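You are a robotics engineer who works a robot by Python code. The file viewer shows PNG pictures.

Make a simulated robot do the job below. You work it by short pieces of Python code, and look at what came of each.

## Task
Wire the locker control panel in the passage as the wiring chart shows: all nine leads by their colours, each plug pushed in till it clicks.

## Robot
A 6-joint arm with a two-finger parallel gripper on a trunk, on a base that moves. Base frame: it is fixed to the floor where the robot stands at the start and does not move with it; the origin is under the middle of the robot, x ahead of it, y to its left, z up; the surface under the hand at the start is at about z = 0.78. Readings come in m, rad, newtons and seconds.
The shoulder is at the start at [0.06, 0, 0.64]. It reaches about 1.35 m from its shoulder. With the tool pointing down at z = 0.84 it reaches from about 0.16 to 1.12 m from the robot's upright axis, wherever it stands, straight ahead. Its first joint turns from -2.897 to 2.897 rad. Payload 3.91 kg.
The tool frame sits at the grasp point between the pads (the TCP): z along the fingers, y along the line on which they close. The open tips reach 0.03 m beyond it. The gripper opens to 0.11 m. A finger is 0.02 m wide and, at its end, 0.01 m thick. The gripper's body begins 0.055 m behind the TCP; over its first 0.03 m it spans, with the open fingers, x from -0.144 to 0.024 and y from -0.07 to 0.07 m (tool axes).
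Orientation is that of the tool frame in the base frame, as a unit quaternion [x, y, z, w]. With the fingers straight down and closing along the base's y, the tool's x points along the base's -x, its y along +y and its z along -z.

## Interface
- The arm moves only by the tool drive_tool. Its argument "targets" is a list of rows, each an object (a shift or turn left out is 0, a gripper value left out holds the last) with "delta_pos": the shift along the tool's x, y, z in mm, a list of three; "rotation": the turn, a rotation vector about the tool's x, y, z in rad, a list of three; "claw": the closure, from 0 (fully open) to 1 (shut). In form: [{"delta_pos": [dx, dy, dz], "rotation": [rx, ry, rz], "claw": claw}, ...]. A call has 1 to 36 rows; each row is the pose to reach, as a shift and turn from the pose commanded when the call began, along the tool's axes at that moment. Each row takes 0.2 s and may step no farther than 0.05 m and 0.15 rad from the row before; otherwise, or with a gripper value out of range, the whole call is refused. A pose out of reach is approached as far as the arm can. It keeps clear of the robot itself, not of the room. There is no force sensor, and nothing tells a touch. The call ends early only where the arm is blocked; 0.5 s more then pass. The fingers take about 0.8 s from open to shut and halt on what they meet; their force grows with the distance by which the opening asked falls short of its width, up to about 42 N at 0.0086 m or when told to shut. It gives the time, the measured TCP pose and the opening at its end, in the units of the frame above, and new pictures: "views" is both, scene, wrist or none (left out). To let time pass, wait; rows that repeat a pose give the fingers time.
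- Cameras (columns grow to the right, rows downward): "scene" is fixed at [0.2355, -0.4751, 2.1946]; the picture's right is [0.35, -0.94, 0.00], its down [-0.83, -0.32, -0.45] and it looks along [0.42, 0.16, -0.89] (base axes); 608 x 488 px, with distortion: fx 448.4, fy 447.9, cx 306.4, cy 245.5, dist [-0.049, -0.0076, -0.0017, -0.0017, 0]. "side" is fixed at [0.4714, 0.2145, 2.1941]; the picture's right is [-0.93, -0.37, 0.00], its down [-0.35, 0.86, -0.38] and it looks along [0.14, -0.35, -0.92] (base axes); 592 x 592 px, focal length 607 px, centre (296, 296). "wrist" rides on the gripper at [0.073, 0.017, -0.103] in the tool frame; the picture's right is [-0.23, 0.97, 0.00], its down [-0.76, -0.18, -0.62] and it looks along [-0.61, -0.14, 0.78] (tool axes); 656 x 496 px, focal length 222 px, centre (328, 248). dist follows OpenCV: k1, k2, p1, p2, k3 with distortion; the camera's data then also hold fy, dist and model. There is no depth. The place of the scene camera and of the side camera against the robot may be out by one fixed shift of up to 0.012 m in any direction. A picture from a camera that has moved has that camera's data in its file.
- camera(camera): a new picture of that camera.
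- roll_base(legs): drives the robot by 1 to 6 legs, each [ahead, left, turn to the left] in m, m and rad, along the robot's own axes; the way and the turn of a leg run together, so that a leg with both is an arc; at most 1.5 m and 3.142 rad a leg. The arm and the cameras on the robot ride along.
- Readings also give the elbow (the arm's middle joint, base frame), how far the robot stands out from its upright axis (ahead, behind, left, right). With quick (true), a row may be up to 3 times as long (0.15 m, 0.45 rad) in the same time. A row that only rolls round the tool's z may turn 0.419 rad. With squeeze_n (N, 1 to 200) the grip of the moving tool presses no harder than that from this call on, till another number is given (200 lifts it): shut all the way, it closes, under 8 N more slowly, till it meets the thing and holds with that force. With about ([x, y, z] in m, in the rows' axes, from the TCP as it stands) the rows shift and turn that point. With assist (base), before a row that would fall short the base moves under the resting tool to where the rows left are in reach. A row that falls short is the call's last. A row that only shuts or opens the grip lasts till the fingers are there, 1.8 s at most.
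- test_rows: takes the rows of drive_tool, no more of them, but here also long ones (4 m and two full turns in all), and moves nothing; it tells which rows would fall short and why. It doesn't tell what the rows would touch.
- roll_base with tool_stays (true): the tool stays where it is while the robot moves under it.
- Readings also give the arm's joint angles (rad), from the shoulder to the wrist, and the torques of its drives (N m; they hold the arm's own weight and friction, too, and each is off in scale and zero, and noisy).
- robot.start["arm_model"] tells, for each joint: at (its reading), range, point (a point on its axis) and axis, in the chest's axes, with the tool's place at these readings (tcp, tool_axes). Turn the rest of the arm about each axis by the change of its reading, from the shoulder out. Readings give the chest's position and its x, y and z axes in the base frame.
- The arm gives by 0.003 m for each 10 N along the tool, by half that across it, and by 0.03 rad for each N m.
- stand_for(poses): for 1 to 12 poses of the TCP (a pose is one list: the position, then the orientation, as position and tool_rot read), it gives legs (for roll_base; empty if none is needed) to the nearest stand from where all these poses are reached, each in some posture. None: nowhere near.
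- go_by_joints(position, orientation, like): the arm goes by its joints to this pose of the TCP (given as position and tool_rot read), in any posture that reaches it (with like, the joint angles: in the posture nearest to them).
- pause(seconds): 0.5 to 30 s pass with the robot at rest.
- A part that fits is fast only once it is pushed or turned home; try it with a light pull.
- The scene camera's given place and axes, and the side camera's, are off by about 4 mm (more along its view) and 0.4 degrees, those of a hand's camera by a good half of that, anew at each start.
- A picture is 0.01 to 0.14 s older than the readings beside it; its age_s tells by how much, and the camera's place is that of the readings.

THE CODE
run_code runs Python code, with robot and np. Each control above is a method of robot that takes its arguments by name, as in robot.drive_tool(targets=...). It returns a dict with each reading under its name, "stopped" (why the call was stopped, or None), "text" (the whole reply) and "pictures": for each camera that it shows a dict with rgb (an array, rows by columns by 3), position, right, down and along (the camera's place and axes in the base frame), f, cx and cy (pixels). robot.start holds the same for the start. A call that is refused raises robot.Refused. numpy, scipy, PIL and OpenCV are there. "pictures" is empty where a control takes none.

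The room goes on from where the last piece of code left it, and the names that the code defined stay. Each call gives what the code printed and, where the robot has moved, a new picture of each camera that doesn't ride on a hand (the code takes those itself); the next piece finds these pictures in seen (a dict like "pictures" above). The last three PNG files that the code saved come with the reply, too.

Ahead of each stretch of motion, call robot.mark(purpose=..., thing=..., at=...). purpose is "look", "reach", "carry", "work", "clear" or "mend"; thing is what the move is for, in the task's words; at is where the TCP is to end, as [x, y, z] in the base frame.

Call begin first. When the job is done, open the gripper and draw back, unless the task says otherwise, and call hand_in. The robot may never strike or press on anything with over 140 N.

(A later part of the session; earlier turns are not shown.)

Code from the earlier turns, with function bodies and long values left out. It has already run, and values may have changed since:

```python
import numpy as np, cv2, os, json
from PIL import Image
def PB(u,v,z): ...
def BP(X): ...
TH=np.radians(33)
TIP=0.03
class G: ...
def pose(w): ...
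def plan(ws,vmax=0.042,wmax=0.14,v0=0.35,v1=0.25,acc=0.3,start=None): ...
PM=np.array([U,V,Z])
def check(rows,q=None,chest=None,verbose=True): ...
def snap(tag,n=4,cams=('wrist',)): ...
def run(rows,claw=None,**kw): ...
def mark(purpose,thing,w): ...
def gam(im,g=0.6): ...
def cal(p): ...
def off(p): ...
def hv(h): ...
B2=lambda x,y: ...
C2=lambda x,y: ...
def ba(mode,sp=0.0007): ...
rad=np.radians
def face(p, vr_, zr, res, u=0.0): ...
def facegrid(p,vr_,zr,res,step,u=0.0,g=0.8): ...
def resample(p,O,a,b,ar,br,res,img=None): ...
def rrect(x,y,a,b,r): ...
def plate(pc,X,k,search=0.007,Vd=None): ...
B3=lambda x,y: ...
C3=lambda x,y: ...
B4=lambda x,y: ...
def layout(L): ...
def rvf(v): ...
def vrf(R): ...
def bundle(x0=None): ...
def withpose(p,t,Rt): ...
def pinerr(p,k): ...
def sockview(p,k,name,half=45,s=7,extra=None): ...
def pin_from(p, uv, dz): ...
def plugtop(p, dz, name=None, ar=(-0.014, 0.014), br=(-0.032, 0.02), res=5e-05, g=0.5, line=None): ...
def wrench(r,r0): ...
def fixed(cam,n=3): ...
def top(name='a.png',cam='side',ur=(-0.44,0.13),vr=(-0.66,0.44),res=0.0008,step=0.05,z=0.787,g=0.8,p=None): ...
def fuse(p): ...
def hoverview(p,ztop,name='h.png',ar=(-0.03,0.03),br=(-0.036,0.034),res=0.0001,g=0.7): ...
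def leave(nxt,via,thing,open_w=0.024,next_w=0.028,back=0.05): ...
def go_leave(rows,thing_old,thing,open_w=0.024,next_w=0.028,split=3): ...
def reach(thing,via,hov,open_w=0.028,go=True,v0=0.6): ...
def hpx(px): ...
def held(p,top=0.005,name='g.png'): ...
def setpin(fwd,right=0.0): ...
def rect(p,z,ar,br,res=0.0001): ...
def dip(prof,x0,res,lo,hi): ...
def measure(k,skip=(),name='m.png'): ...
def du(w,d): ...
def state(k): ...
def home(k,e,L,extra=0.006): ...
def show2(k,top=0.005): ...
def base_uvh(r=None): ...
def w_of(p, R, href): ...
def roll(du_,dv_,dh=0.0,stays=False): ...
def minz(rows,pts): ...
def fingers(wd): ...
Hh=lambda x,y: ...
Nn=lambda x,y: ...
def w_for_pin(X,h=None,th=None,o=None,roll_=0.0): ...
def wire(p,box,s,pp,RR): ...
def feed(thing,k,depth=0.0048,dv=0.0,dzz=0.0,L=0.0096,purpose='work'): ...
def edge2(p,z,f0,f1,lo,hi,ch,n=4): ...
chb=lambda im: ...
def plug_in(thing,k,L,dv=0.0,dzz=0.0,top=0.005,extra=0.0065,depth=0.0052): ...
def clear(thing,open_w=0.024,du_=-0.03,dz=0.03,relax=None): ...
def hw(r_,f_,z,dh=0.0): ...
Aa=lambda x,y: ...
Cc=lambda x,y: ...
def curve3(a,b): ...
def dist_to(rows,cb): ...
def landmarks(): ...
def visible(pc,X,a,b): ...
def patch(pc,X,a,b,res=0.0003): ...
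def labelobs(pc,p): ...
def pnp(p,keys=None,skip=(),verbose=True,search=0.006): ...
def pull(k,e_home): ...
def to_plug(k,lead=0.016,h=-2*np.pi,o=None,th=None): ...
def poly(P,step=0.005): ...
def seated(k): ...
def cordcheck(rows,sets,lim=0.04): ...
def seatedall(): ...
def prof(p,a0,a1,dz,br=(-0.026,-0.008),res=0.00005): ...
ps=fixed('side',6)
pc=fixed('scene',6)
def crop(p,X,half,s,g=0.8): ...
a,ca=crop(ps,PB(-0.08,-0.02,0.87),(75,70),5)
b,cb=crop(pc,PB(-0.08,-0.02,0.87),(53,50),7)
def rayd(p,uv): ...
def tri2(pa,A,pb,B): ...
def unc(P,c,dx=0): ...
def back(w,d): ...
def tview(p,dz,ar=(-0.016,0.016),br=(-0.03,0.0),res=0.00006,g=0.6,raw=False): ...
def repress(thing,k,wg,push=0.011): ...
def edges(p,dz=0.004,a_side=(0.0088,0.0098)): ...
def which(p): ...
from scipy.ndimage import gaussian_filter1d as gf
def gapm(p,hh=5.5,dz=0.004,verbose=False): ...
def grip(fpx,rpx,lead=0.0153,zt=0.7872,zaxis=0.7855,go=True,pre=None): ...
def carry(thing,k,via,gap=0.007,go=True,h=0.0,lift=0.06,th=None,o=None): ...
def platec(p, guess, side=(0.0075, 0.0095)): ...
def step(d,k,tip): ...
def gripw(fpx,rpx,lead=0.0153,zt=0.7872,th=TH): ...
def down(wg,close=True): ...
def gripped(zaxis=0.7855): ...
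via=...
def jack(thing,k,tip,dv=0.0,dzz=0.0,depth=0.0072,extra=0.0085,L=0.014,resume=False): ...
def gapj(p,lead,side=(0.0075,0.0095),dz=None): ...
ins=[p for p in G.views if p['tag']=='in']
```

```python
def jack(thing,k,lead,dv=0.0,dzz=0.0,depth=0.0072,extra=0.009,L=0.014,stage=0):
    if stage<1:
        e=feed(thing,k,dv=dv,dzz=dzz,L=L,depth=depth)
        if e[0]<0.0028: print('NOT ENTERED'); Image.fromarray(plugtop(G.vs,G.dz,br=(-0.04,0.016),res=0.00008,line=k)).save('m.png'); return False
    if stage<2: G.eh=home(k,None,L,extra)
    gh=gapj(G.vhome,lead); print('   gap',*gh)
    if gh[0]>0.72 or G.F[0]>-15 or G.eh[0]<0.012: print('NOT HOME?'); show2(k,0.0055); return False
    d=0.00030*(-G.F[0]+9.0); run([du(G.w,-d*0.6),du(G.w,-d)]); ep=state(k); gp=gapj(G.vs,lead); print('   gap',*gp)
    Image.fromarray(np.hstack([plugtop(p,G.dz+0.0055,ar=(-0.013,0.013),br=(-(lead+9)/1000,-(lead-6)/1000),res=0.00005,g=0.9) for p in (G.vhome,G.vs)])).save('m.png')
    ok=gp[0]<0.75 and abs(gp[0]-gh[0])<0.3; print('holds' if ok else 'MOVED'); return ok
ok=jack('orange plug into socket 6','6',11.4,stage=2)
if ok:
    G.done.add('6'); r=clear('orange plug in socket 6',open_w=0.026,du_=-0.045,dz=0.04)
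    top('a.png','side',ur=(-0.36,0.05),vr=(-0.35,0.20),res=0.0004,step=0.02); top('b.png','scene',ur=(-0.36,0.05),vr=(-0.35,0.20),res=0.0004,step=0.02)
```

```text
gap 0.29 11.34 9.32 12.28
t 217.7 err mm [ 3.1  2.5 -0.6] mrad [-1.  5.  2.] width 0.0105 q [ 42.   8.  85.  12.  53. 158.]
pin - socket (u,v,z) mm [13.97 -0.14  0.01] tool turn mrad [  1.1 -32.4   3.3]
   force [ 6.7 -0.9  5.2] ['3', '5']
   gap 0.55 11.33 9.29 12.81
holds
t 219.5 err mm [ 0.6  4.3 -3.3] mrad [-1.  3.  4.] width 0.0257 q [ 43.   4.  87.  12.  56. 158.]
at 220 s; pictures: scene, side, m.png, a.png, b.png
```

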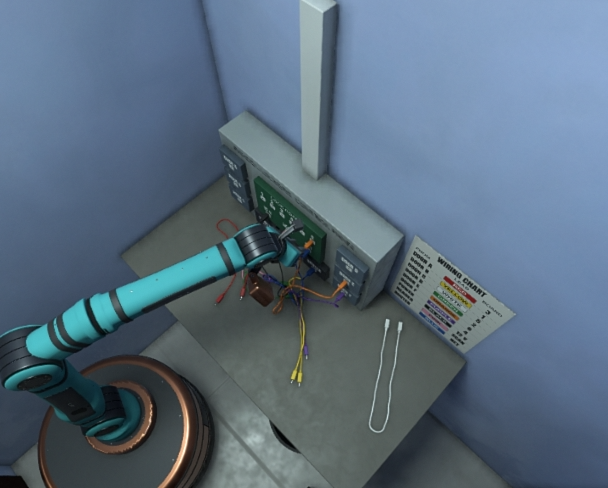

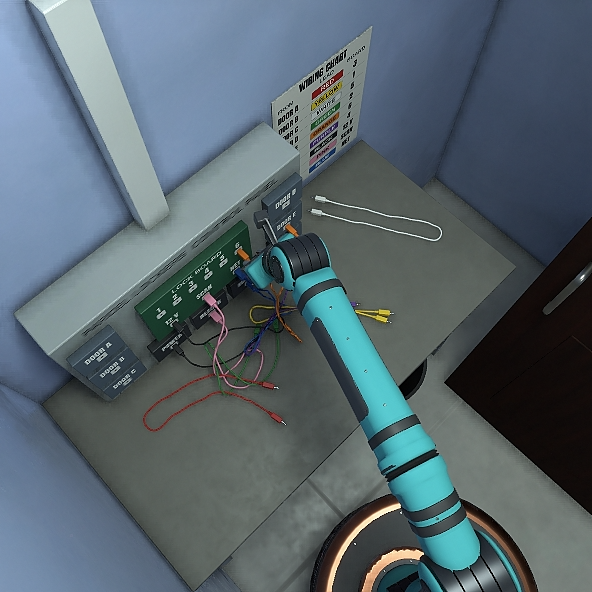

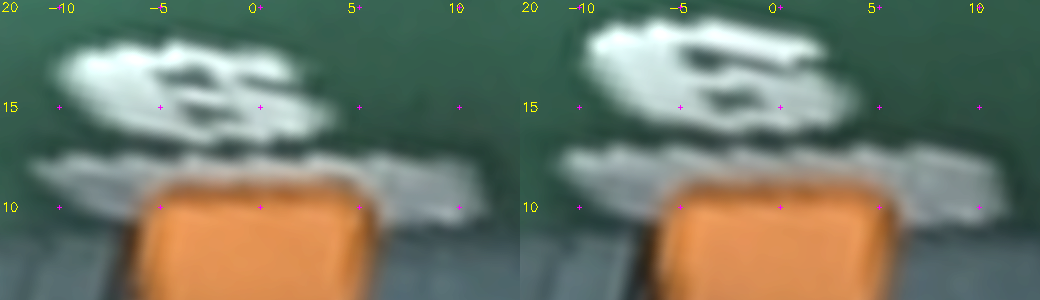

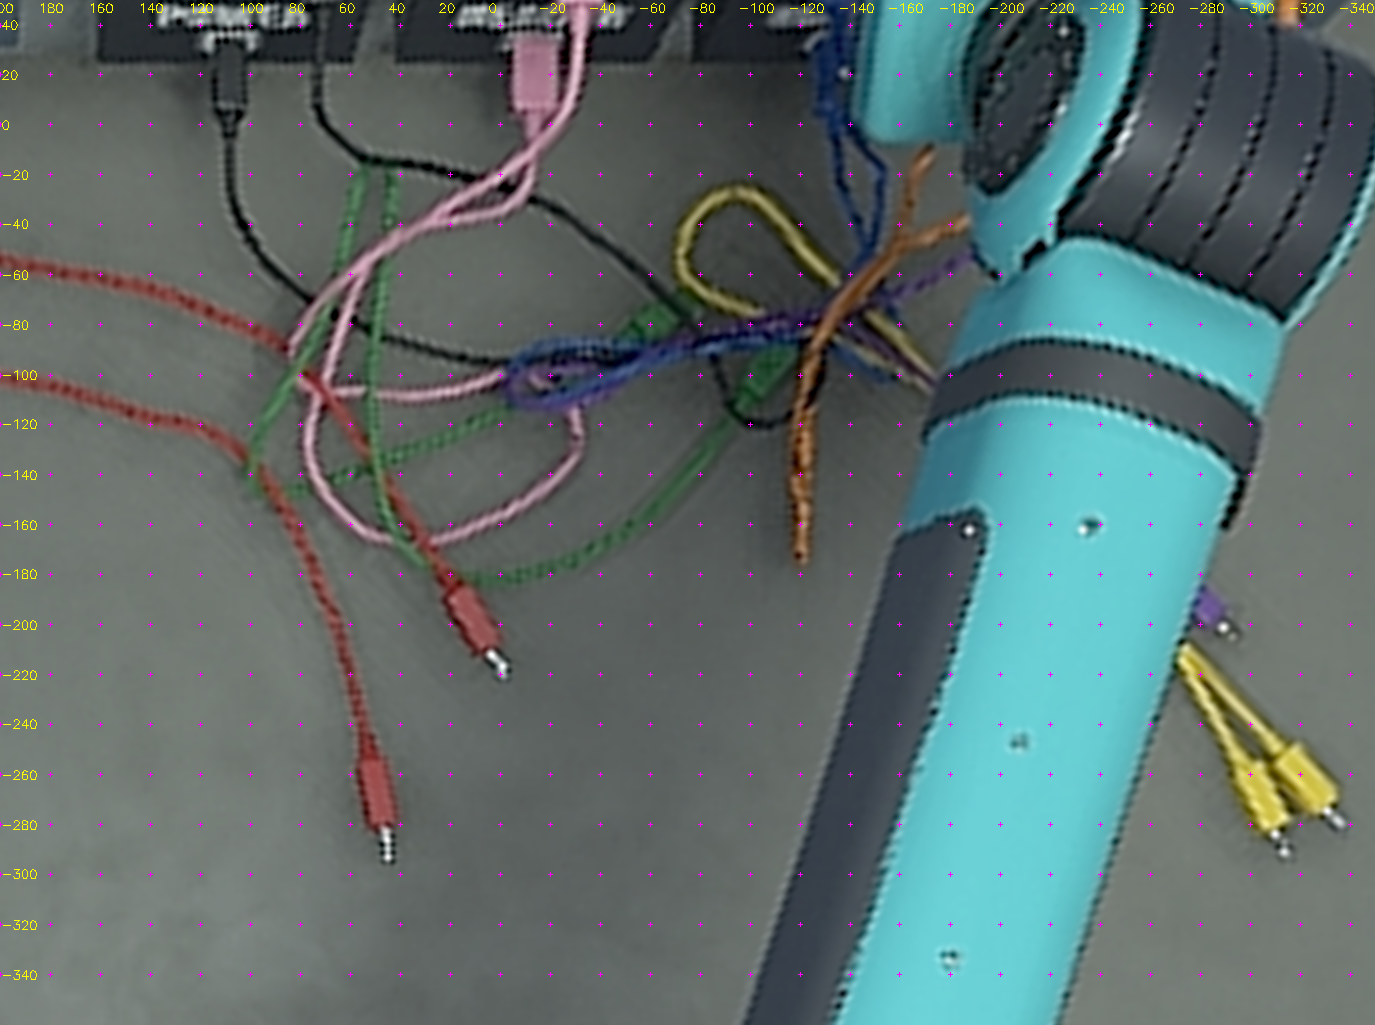

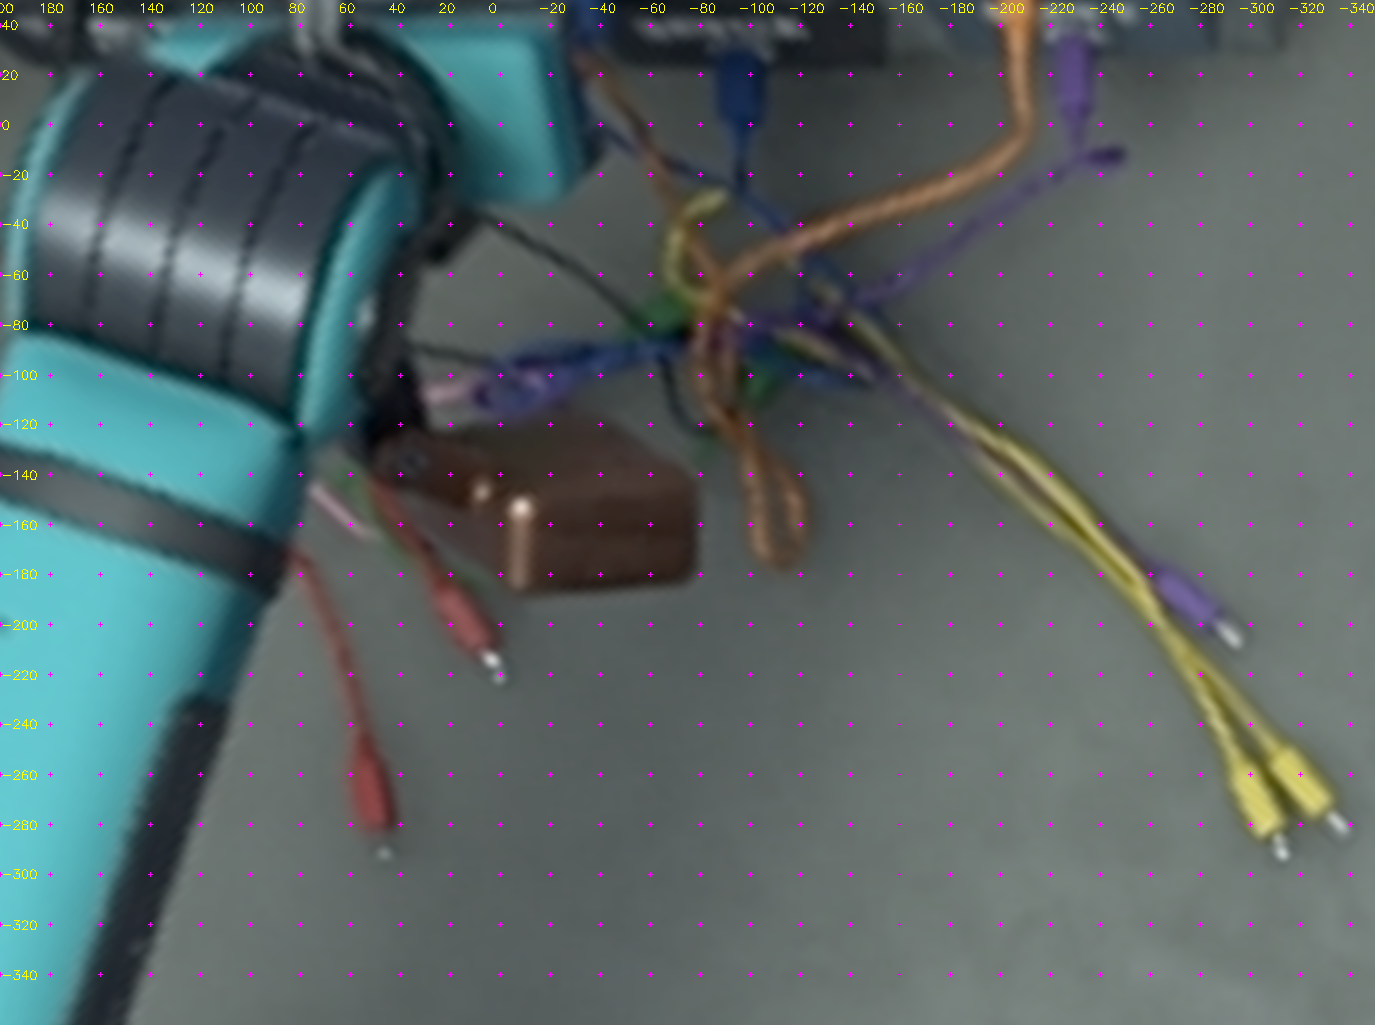

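```python
def tr(Ascene,Bside): return tri2(pc,unc(Ascene,cb,750),ps,unc(Bside,ca))
GL=tr([(1045,210),(1000,235),(950,255),(920,272),(900,285),(880,303),(870,320),(868,345)],[(200,410),(195,430),(215,470),(240,520),(255,570),(262,620),(275,655),(300,667)]); print('green left\n',(GL*1000).round())
GR=tr([(1070,290),(1020,315),(980,345),(950,385),(925,430),(915,470)],[(205,408),(235,440),(265,485),(310,540),(360,590),(410,618),(460,618)]); print('green right\n',(GR*1000).round())
PS=tr([(1180,160),(1140,195),(1100,225),(1040,233),(990,240),(960,265),(950,310)],[(240,215),(275,260),(290,300),(283,350),(262,410),(242,480),(235,530),(245,570)]); print('scan\n',(PS*1000).round())
PR=tr([(1185,265),(1140,297),(1090,280),(1050,268),(1000,290),(940,325),(912,360),(908,410)],[(275,300),(300,335),(300,365),(270,405),(248,460),(252,510),(280,580),(310,620)]); print('reader\n',(PR*1000).round())
B12=tr([(1015,65),(1000,85),(1020,125),(1070,200),(1120,260),(1150,310),(1170,390)],[(90,365),(115,400),(150,412),(200,403),(260,370),(330,347),(420,345),(500,352),(560,365)]); print('12v\n',(B12*1000).round())
BPW=tr([(1020,115),(990,160),(990,210),(1010,280),(1050,350),(1100,420)],[(85,470),(110,500),(160,520),(220,515),(290,490),(360,450),(440,400)]); print('power\n',(BPW*1000).round())
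p=fixed('side',10); im=top(None,p=p,ur=(-0.21,-0.04),vr=(-0.04,0.16),res=0.00018,step=0.01); Image.fromarray(im).save('a.png')
p=snap('w',6); Image.fromarray(gam(p['rgb'][130:380,0:330],0.7)).resize((1320,1000),Image.LANCZOS).save('c.png')
```

```text
green left
 [[ -52.   66.  860.    0.]
 [ -76.   73.  858.    0.]
 [-100.   81.  860.    0.]
 [-114.   88.  852.    0.]
 [-123.   95.  840.    0.]
 [-133.  101.  826.    0.]
 [-140.  104.  813.    0.]
 [-147.   99.  802.    0.]]
green right
 [[ -58.   50.  803.    0.]
 [ -86.   54.  811.    0.]
 [-111.   56.  812.    0.]
 [-134.   54.  803.    0.]
 [-157.   48.  796.    0.]
 [-174.   36.  796.    0.]]
scan
 [[ -22.   -3.  961.    0.]
 [ -45.   -1.  957.    0.]
 [ -62.   10.  936.    0.]
 [ -74.   40.  903.    0.]
 [ -85.   67.  873.    0.]
 [ -95.   84.  837.    0.]
 [-101.   86.  802.   10.]]
reader
 [[ -26.   -3.  862.    0.]
 [ -49.    4.  850.    0.]
 [ -56.   34.  836.    0.]
 [ -66.   51.  838.    0.]
 [ -86.   68.  818.    0.]
 [-117.   79.  809.    0.]
 [-135.   80.  798.    3.]
 [-138.   76.  768.   23.]]
12v
 [[-38.  90. 953.   0.]
 [-49.  88. 951.   0.]
 [-48.  80. 922.   0.]
 [-46.  53. 880.   0.]
 [-45.  23. 857.   0.]
 [-48.   0. 840.   0.]
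 [-67. -32. 827.   0.]]
power
 [[-26. 113. 859.   1.]
 [-49. 110. 849.   0.]
 [-64.  97. 834.   0.]
 [-80.  66. 825.   0.]
 [-91.  27. 820.   0.]
 [-99. -17. 818.   0.]]
at 220 s; pictures: a.png, c.png
```

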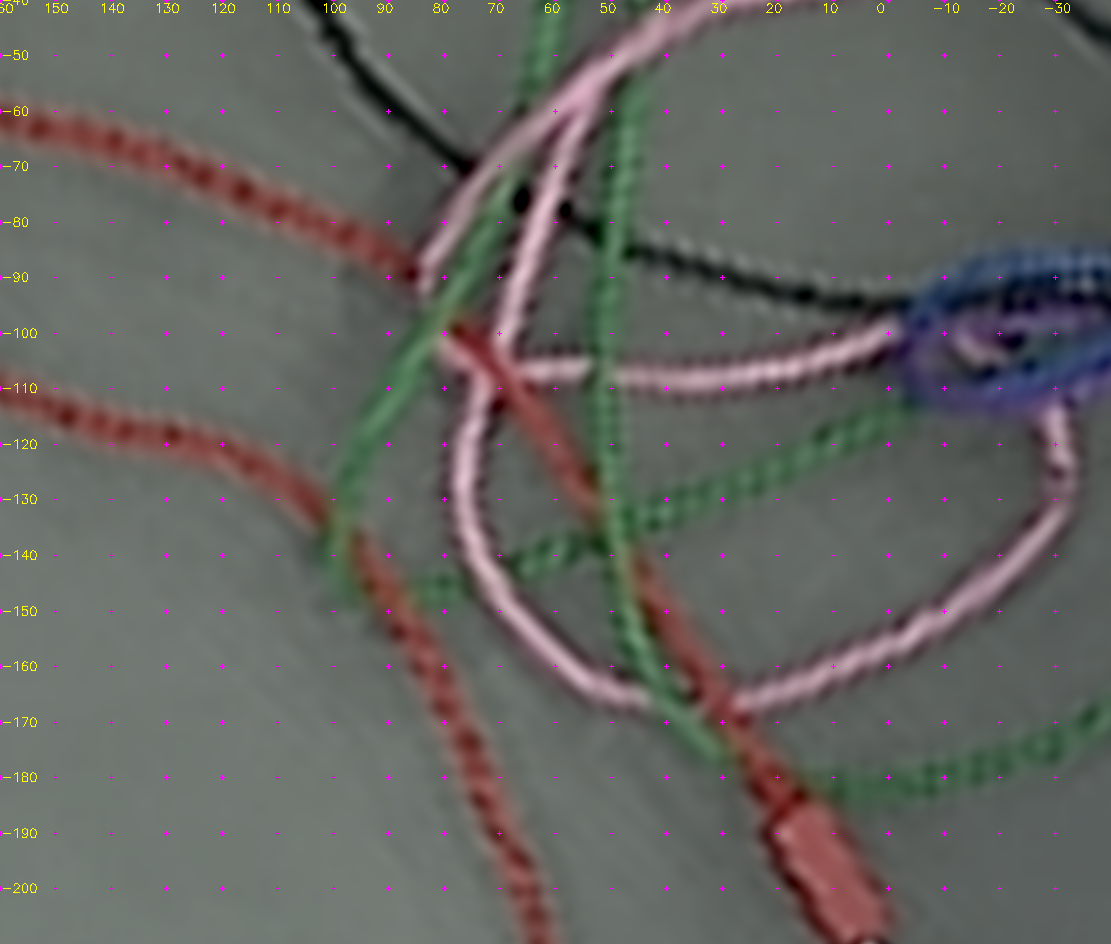

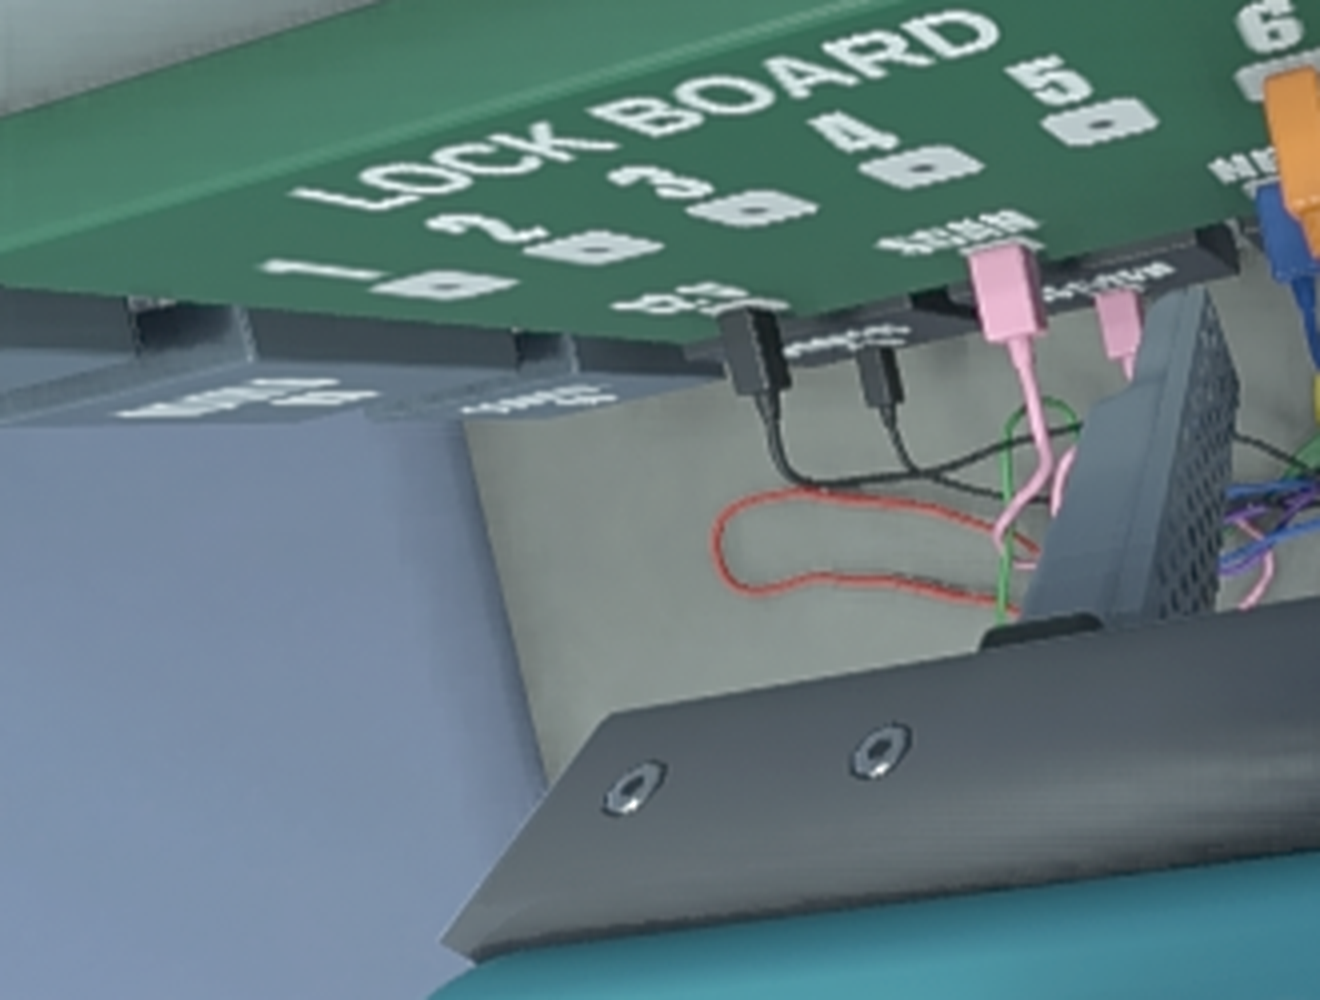

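```python
print(base_uvh())
dv=-0.135-base_uvh()[1]; wt=G.w.copy(); wt[1]+=dv
mark('reach','black plug in POWER',wt); r=roll(0.0,dv); print(G.w,np.degrees(G.w[3:]))
```

```text
(np.float64(-0.8467023800334075), np.float64(0.06938427416420091), np.float64(0.42538497770493655))
None 221.4 base [-0.841 -0.142  0.438]
moved [   4.4 -200.9   -3.2] rot left [ 0.8  4.6 -4.6]
[-0.0453 -0.3103  1.0759 -6.2697  0.616   0.    ] [-359.2274   35.2918    0.    ]
at 221 s; pictures: scene, side
```

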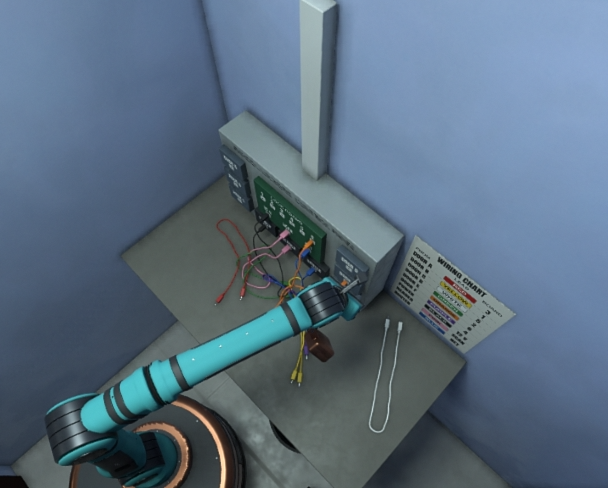

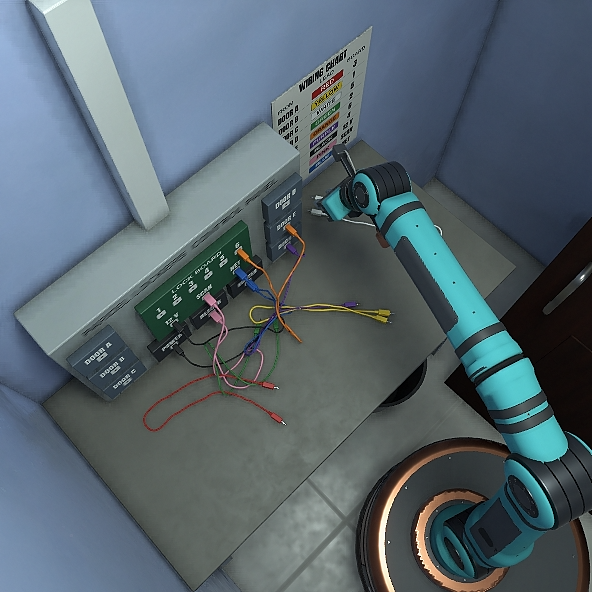

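```python
ps=fixed('side',8); pc=fixed('scene',8)
a,ca=crop(ps,PB(-0.12,-0.02,0.85),(75,70),5); b,cb=crop(pc,PB(-0.12,-0.02,0.85),(53,50),7); Image.fromarray(np.hstack([a,b])).save('a.png'); print(ca,cb)
oP=np.array([-0.0005,0.0018,0.0005])
w12=to_plug('12V',lead=0.015,h=0.0,o=oP,th=rad(38))
via=[[-0.17,-0.29,1.07,rad(-325),rad(25),0],[-0.28,-0.17,1.04,rad(-235),rad(13),0],[-0.28,-0.03,1.04,rad(-130),rad(13),0],[-0.19,0.08,1.05,rad(-30),rad(28),0],back(w12,0.085),back(w12,0.012)]
rows=plan(via,v0=0.5,v1=0.2); qs,marg,cl=check(rows); o=cordcheck(rows,seatedall())
wP=to_plug('POWER',lead=0.015,h=0.0,o=oP,th=rad(45)); check([wP],q=qs[-1]); o=cordcheck([wP,back(wP,0.06),back(wP,0.12)],dict(GL=poly(GL[:,:3]),PS=poly(PS[:-1,:3]),B12=poly(B12[:,:3]),p12=seated('12V')[:9]))
```

```text
(178, 275, 5) (212, 226, 7)
49 rows; q end [   7.    7.   95.  -16.   42. -153.] margin [117.  81.  52. 139.  13.  19.] min|q6| 42.0 {('cam', 'panel'): 31}
{}
1 rows; q end [   5.    9.  106.  -35.   25. -132.] margin [159.  93.  41. 129.  90.  40.] min|q6| 25.0 {}
{('GL', 'copper'): (36, 0.0), ('GL', 'body'): (38, 0.0), ('PS', 'body'): (8, 0.0), ('B12', 'body'): (2, 0.0), ('B12', 'cam'): (34, 0.0), ('p12', 'body'): (35, 0.0), ('p12', 'cam'): (36, 0.0)}
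at 221 s; pictures: a.png
```

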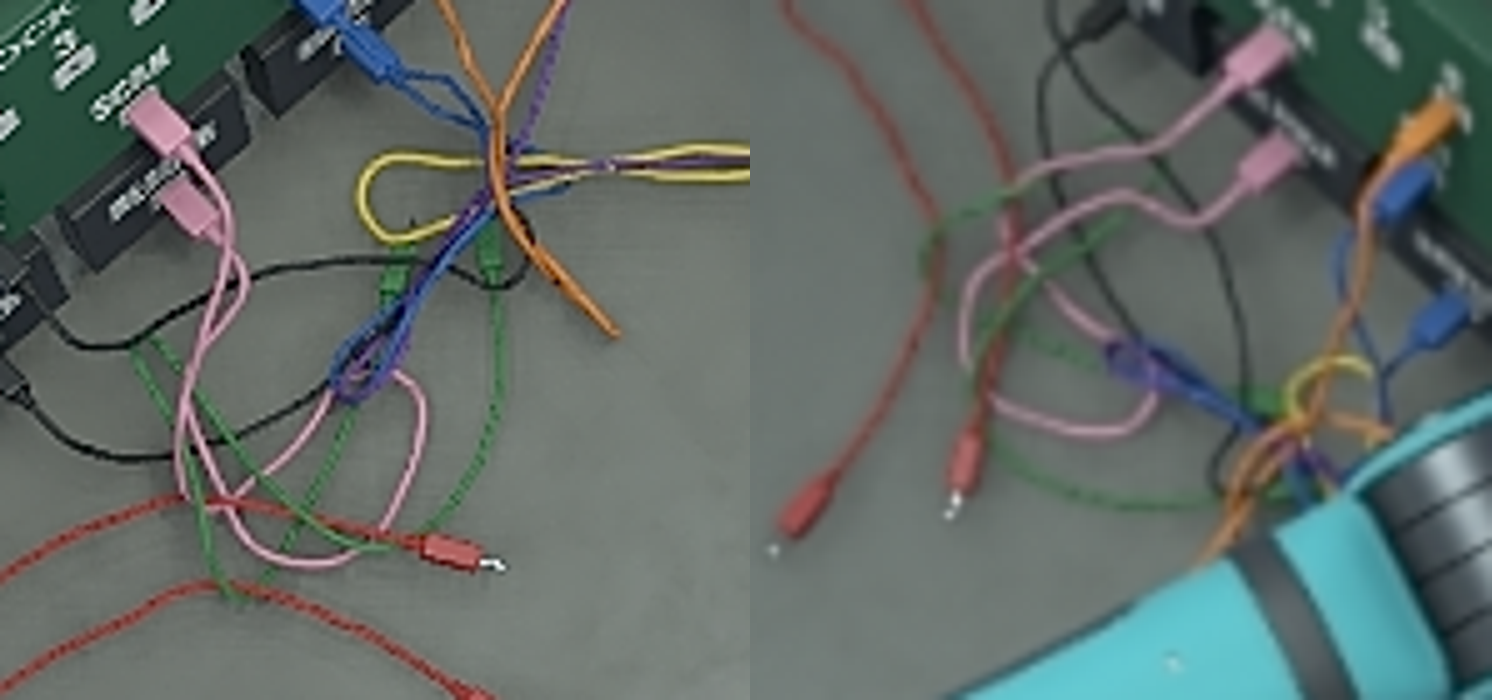

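```python
def planq(ws,**kw):
    for wm in (0.14,0.16,0.18,0.2,0.22,0.24):
        rows=plan(ws,wmax=wm,**kw)
        if len(rows)<=36: break
    return rows,({'quick':True} if wm>0.145 else {})
rows,kw=planq(via,v0=0.4,v1=0.2); qs,marg,cl=check(rows); print(kw)
mark('reach','black plug in 12 V',w12); r=run(rows,**kw)
p=snap('re',6); t,Rt=pnp(p); err=PM@(t+TIP*Rt[:,2]-G.S['12V'])-(back(w12,0.012)[:3]+oP-BP(G.S['12V'])); print('err',err*1000)
Image.fromarray(gam(p['rgb'],0.7)).resize((1312,992),Image.LANCZOS).save('b.png')
```

```text
36 rows; q end [   7.    7.   95.  -16.   42. -153.] margin [117.  81.  52. 139.  13.  19.] min|q6| 42.0 {('cam', 'panel'): 31}
{'quick': True}
t 229.5 err mm [ 1.1  3.6 -0.6] mrad [-1.  2. -6.] width 0.0257 q [   7.    7.   95.  -17.   43. -153.]
pnp ['B', '1', '2', '3'] ['Bl', 'Br', 'SCANt', 'ROUTERr', '1t'] max res 1.9 sd [0.06 0.04 0.07] true-cmd [ 2.   2.9 -0.4] [-3.2  3.1 -5.8]
err [ 2.4491  0.9536 -0.9204]
at 230 s; pictures: scene, side, b.png
```

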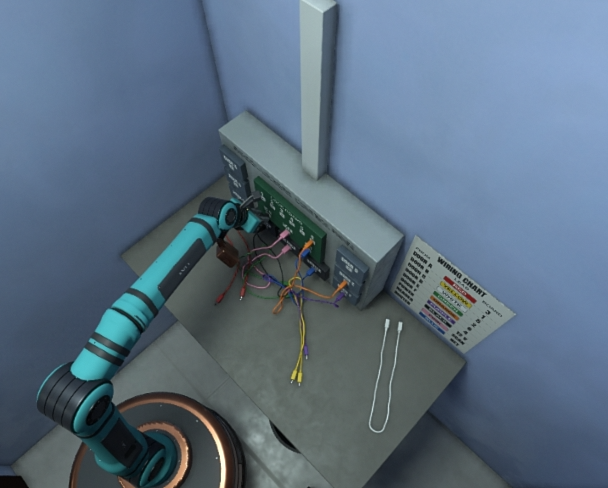

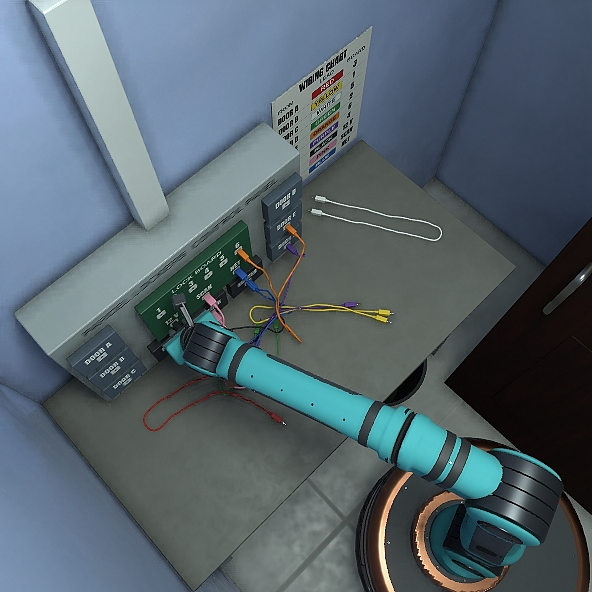

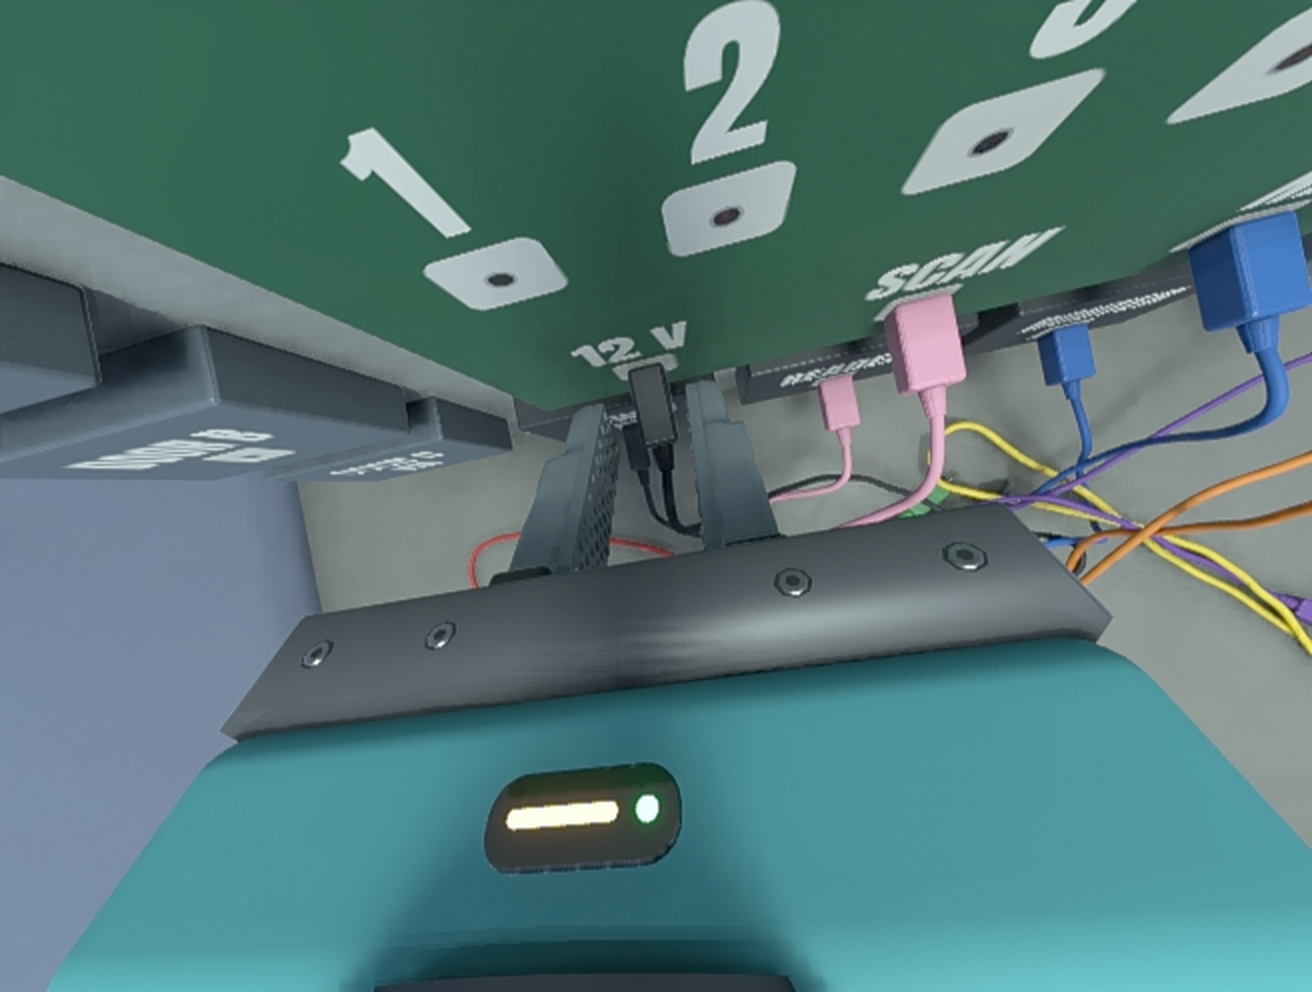

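```python
wg=w12+np.r_[-0.0012,-0.0007,0.0003,0.008,0,0]
repress('black plug in 12 V','12V',wg,push=0.0115)
```

```text
t 230.8 err mm [2.3 2.7 0.5] mrad [-2.  5. -1.] width 0.012 q [   7.    7.   95.  -16.   42. -154.]
t 231.7 err mm [-8.9  4.   1.8] mrad [-4. 30. -6.] width 0.0116 q [   7.    8.   94.  -15.   44. -155.]
press [-34.   -4.8  -7.1]
t 232.4 err mm [6.4 2.4 0.9] mrad [-3. -2. -2.] width 0.0116 q [   7.    7.   95.  -16.   42. -154.]
pull [7.2 1.5 0.9]
at 232 s; pictures: scene, side, m.png
```

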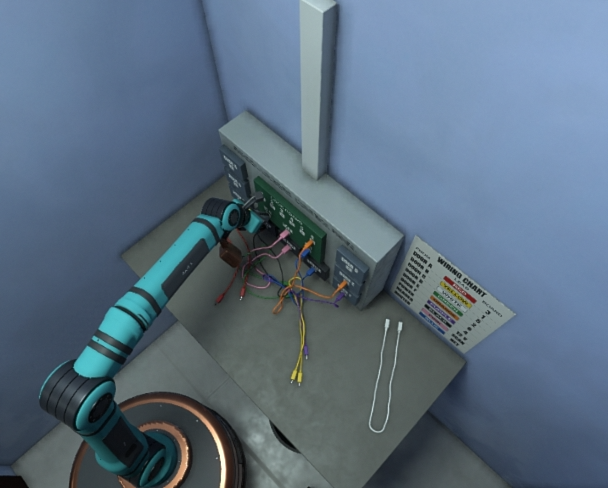

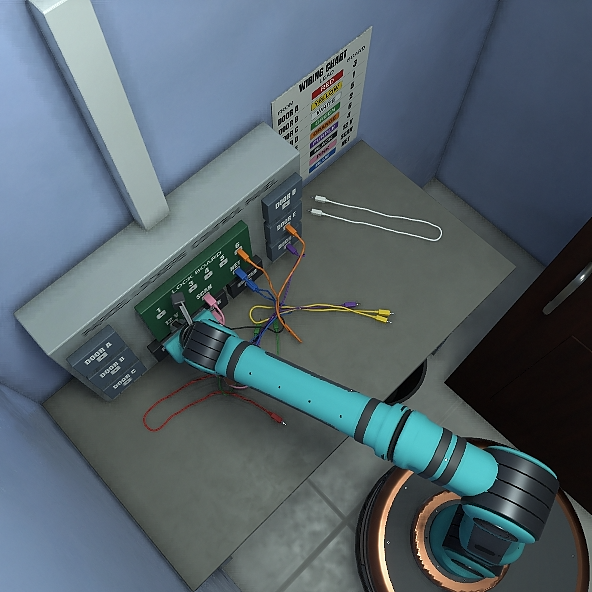

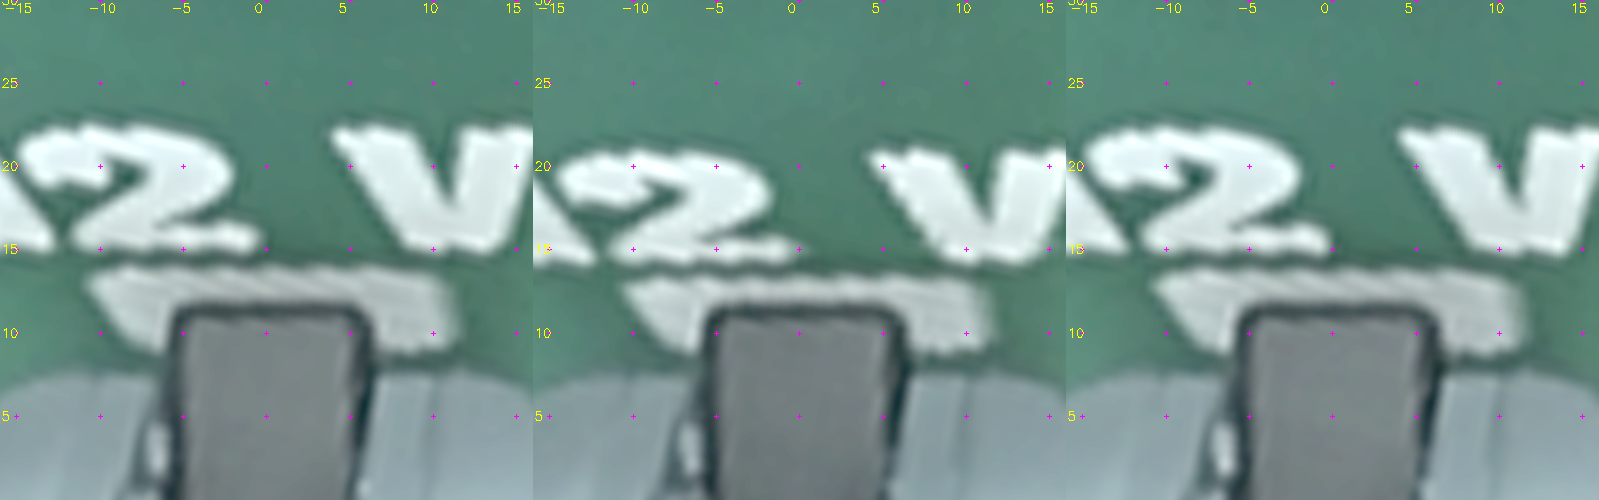

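```python
for i in (22,23,24,25,30,31,32): 
    p=G.views[i]; print(i,p['tag'],p['r']['t'],np.degrees(p['w'][4]).round(1),*gapm(p))
for p in G.re: print('re',*gapm(p))
ims=[]
for i in (22,23,24,25,30,32):
    p=G.views[i]; ims.append(tview(p,0.004,ar=(-0.013,0.013),br=(-0.024,-0.008),res=0.00005,g=0.7))
Image.fromarray(np.vstack([np.hstack(ims[:3]),np.hstack(ims[3:])])).save('m.png')
p=G.re[2]; Image.fromarray(gam(p['rgb'][100:330,230:656],0.7)).resize((1704,920),Image.LANCZOS).save('b.png')
```

```text
22 home 19.4 33.0 15.82 13.38 16.67 16.88 gap 0.18 topgap 0.3
23 press 19.8 33.0 15.82 13.32 16.67 16.88 gap 0.16 topgap 0.3
24 pull 20.5 33.0 15.82 13.38 17.12 17.02 gap 0.41 topgap 0.45
25 pull 21.0 33.0 15.82 13.38 17.18 17.08 gap 0.43 topgap 0.5
30 in 38.3 33.0 14.98 12.78 15.93 15.98 gap 0.33 topgap 0.27
31 in 38.9 33.0 14.98 12.72 16.02 16.12 gap 0.35 topgap 0.42
32 in 39.3 33.0 14.92 12.72 16.02 16.23 gap 0.4 topgap 0.57
re 12.78 9.88 14.32 14.68 gap 0.69 topgap 0.86
re 12.78 9.83 13.92 14.08 gap 0.46 topgap 0.26
re 12.78 9.67 14.18 14.52 gap 0.51 topgap 0.71
at 232 s; pictures: m.png, b.png
```

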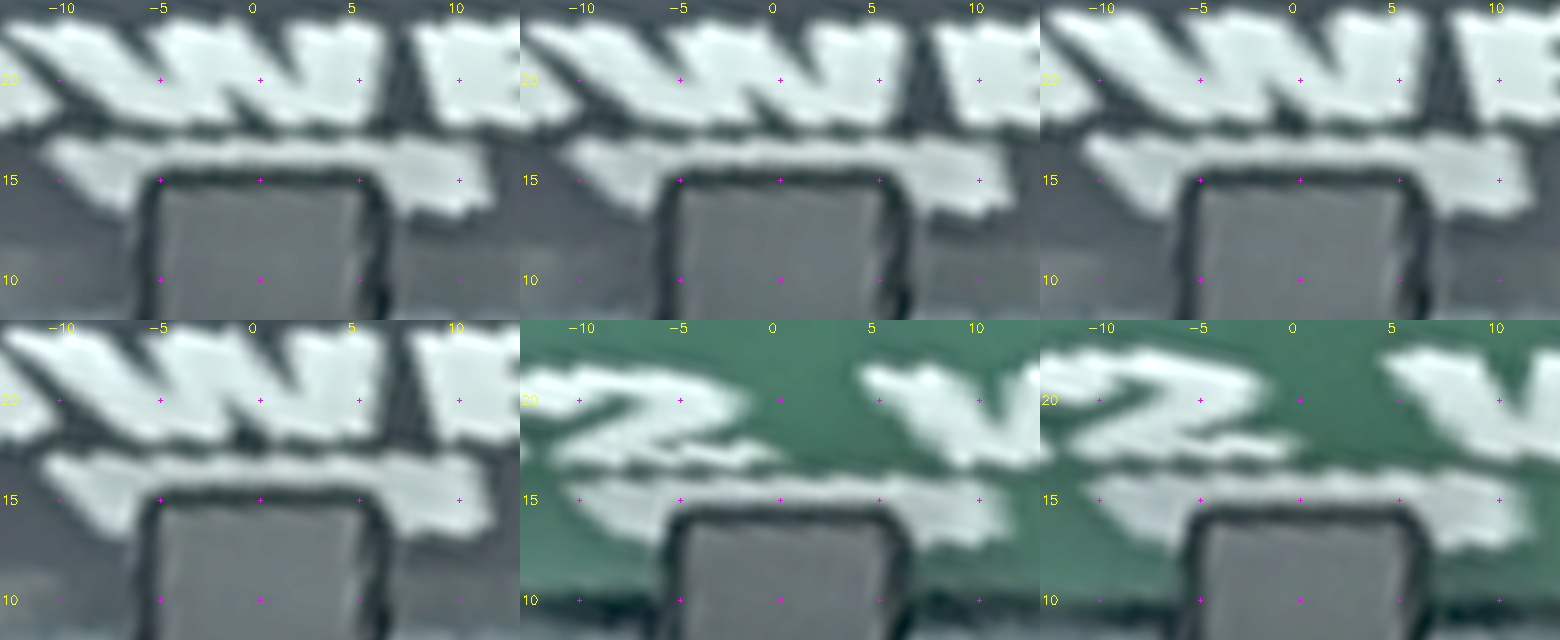

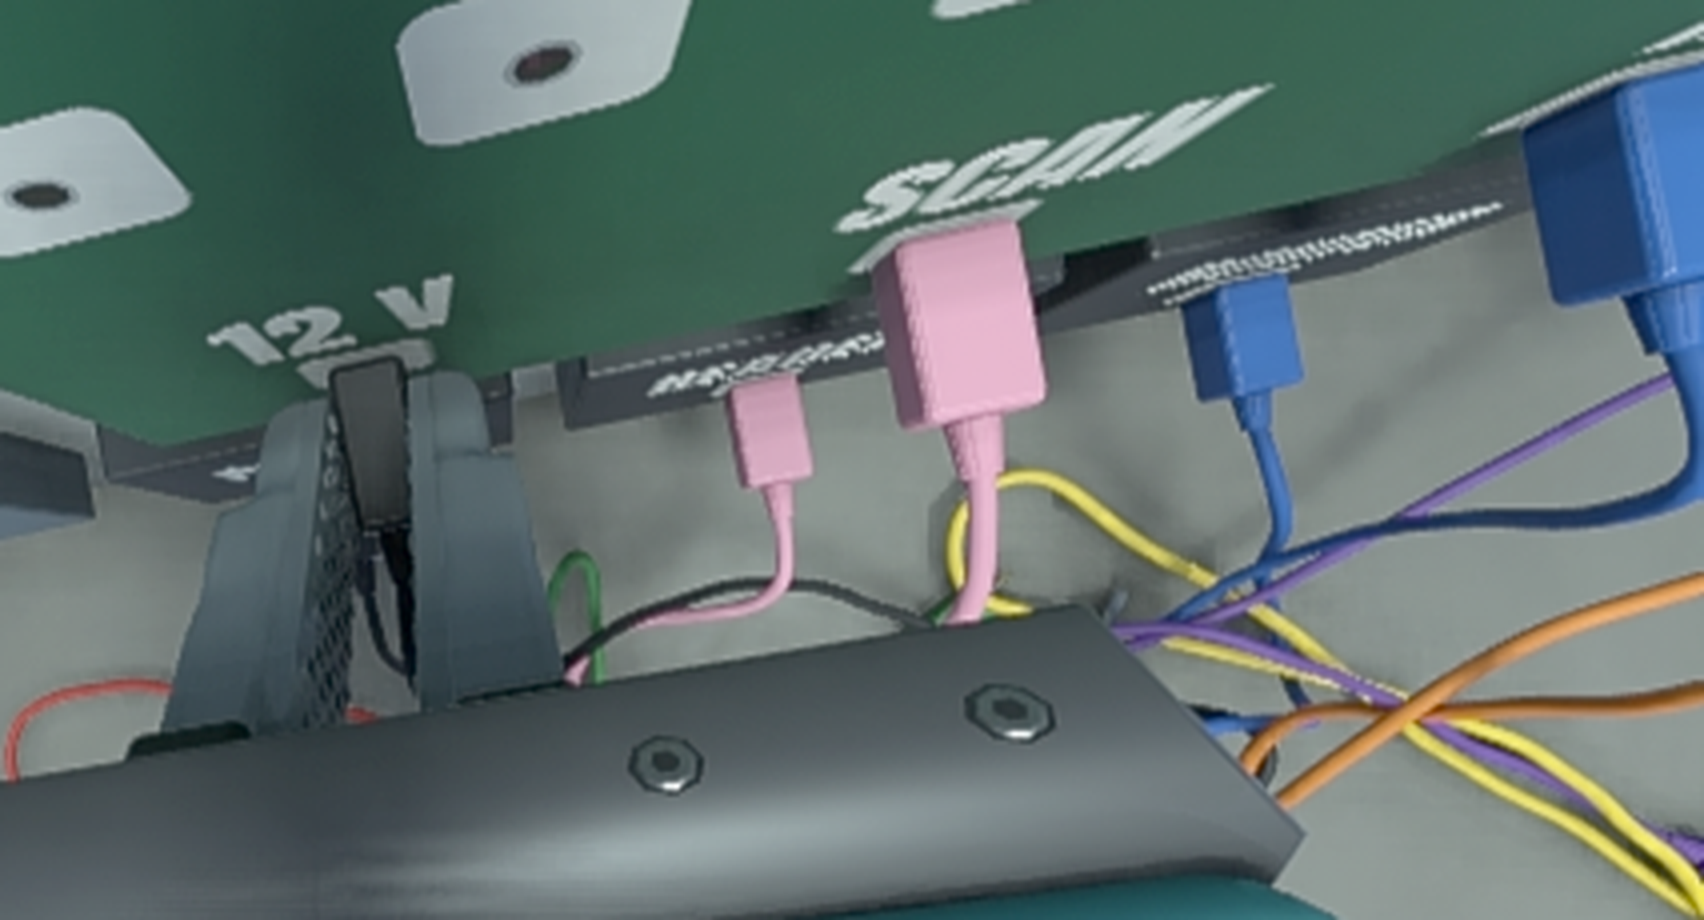

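```python
def gapp(p,lead):
    res=0.00005; br=(-(lead+6)/1000,-(lead-6)/1000); x=(-(br[0]+(np.arange(240)+.5)*res)*1000)[::-1]
    c=tview(p,0.004,ar=(-0.005,0.006),br=br,res=res,raw=True).mean(1)[::-1]; s=tview(p,0.004,ar=(0.0096,0.0104),br=br,res=res,raw=True).mean(1)[::-1].min(1)
    def cen(m,g): 
        w=np.maximum(g[m]-0.5*g[m].max(),0); return (x[m]*w).sum()/w.sum()
    xs=cen(np.abs(x-lead)<1.2,-np.gradient(gf(c[:,0]-c[:,1],3))); top_=cen((x>xs)&(x<xs+1.6),-np.gradient(gf(c[:,1],2)))
    g=np.gradient(gf(s,2)); lo=cen((x>lead-3.4)&(x<lead),g); hi=cen((x>lo+2.2)&(x<lo+4.1),-g); sl=(lead+11.2)/150
    return 'sh',round(xs,2),'lo',round(lo,2),'hi',round(hi,2),'top',round(top_,2),'gap',round((lo+hi)/2+5.5*sl-xs,2),'topgap',round(top_-xs-4.2*sl,2)
for i,ld in ((67,13.3),(68,13.3),(73,15.5),(74,15.5),(75,15.5),(76,15.5)): print(i,*gapp(G.views[i],ld))
ims=[tview(G.views[i],0.004,ar=(-0.013,0.013),br=(-(ld+6)/1000,-(ld-5)/1000),res=0.00005,g=1.0) for i,ld in ((67,13.3),(73,15.5),(75,15.5),(68,13.3),(74,15.5),(76,15.5))]
Image.fromarray(np.vstack([np.hstack(ims[:3]),np.hstack(ims[3:])])).save('m.png')
for w,r_ in G.log:
    if 111<r_['t']<116 or 128<r_['t']<133: print(r_['t'],(w[:3]*1000).round(1),(PM@(np.array(r_['position'])-pose(w)[0])*1000).round(1))
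```

```text
67 sh 12.91 lo 10.9 hi 13.44 top 13.73 gap 0.16 topgap 0.13
68 sh 12.91 lo 10.77 hi 13.86 top 13.86 gap 0.3 topgap 0.26
73 sh 15.69 lo 13.88 hi 16.48 top 16.89 gap 0.47 topgap 0.46
74 sh 15.69 lo 13.8 hi 16.57 top 17.06 gap 0.47 topgap 0.62
75 sh 15.62 lo 13.55 hi 16.07 top 16.48 gap 0.17 topgap 0.11
76 sh 15.66 lo 13.4 hi 16.43 top 16.71 gap 0.24 topgap 0.3
112.1 [-19.7  -4.2 855.6] [-0.4  3.6 -1.5]
113.7 [ -9.5  -7.  858.5] [-1.6  3.8 -1.6]
114.8 [  1.3  -6.8 857.7] [-6.1  3.3 -0.8]
115.4 [ -8.5  -6.8 857.7] [ 3.2  3.5 -1.3]
129.1 [-15.   -6.  962.5] [-0.   3.3 -0.7]
130.1 [ -4.6  -5.8 962.2] [-3.9  2.3  0.2]
130.6 [-12.2  -5.8 962.2] [ 3.1  2.3 -0.3]
131.5 [ -1.7  -5.8 962.2] [-5.6  2.3  0.7]
132.2 [-10.7  -5.8 962.2] [ 0.9  2.7 -0.3]
at 232 s; pictures: m.png
```

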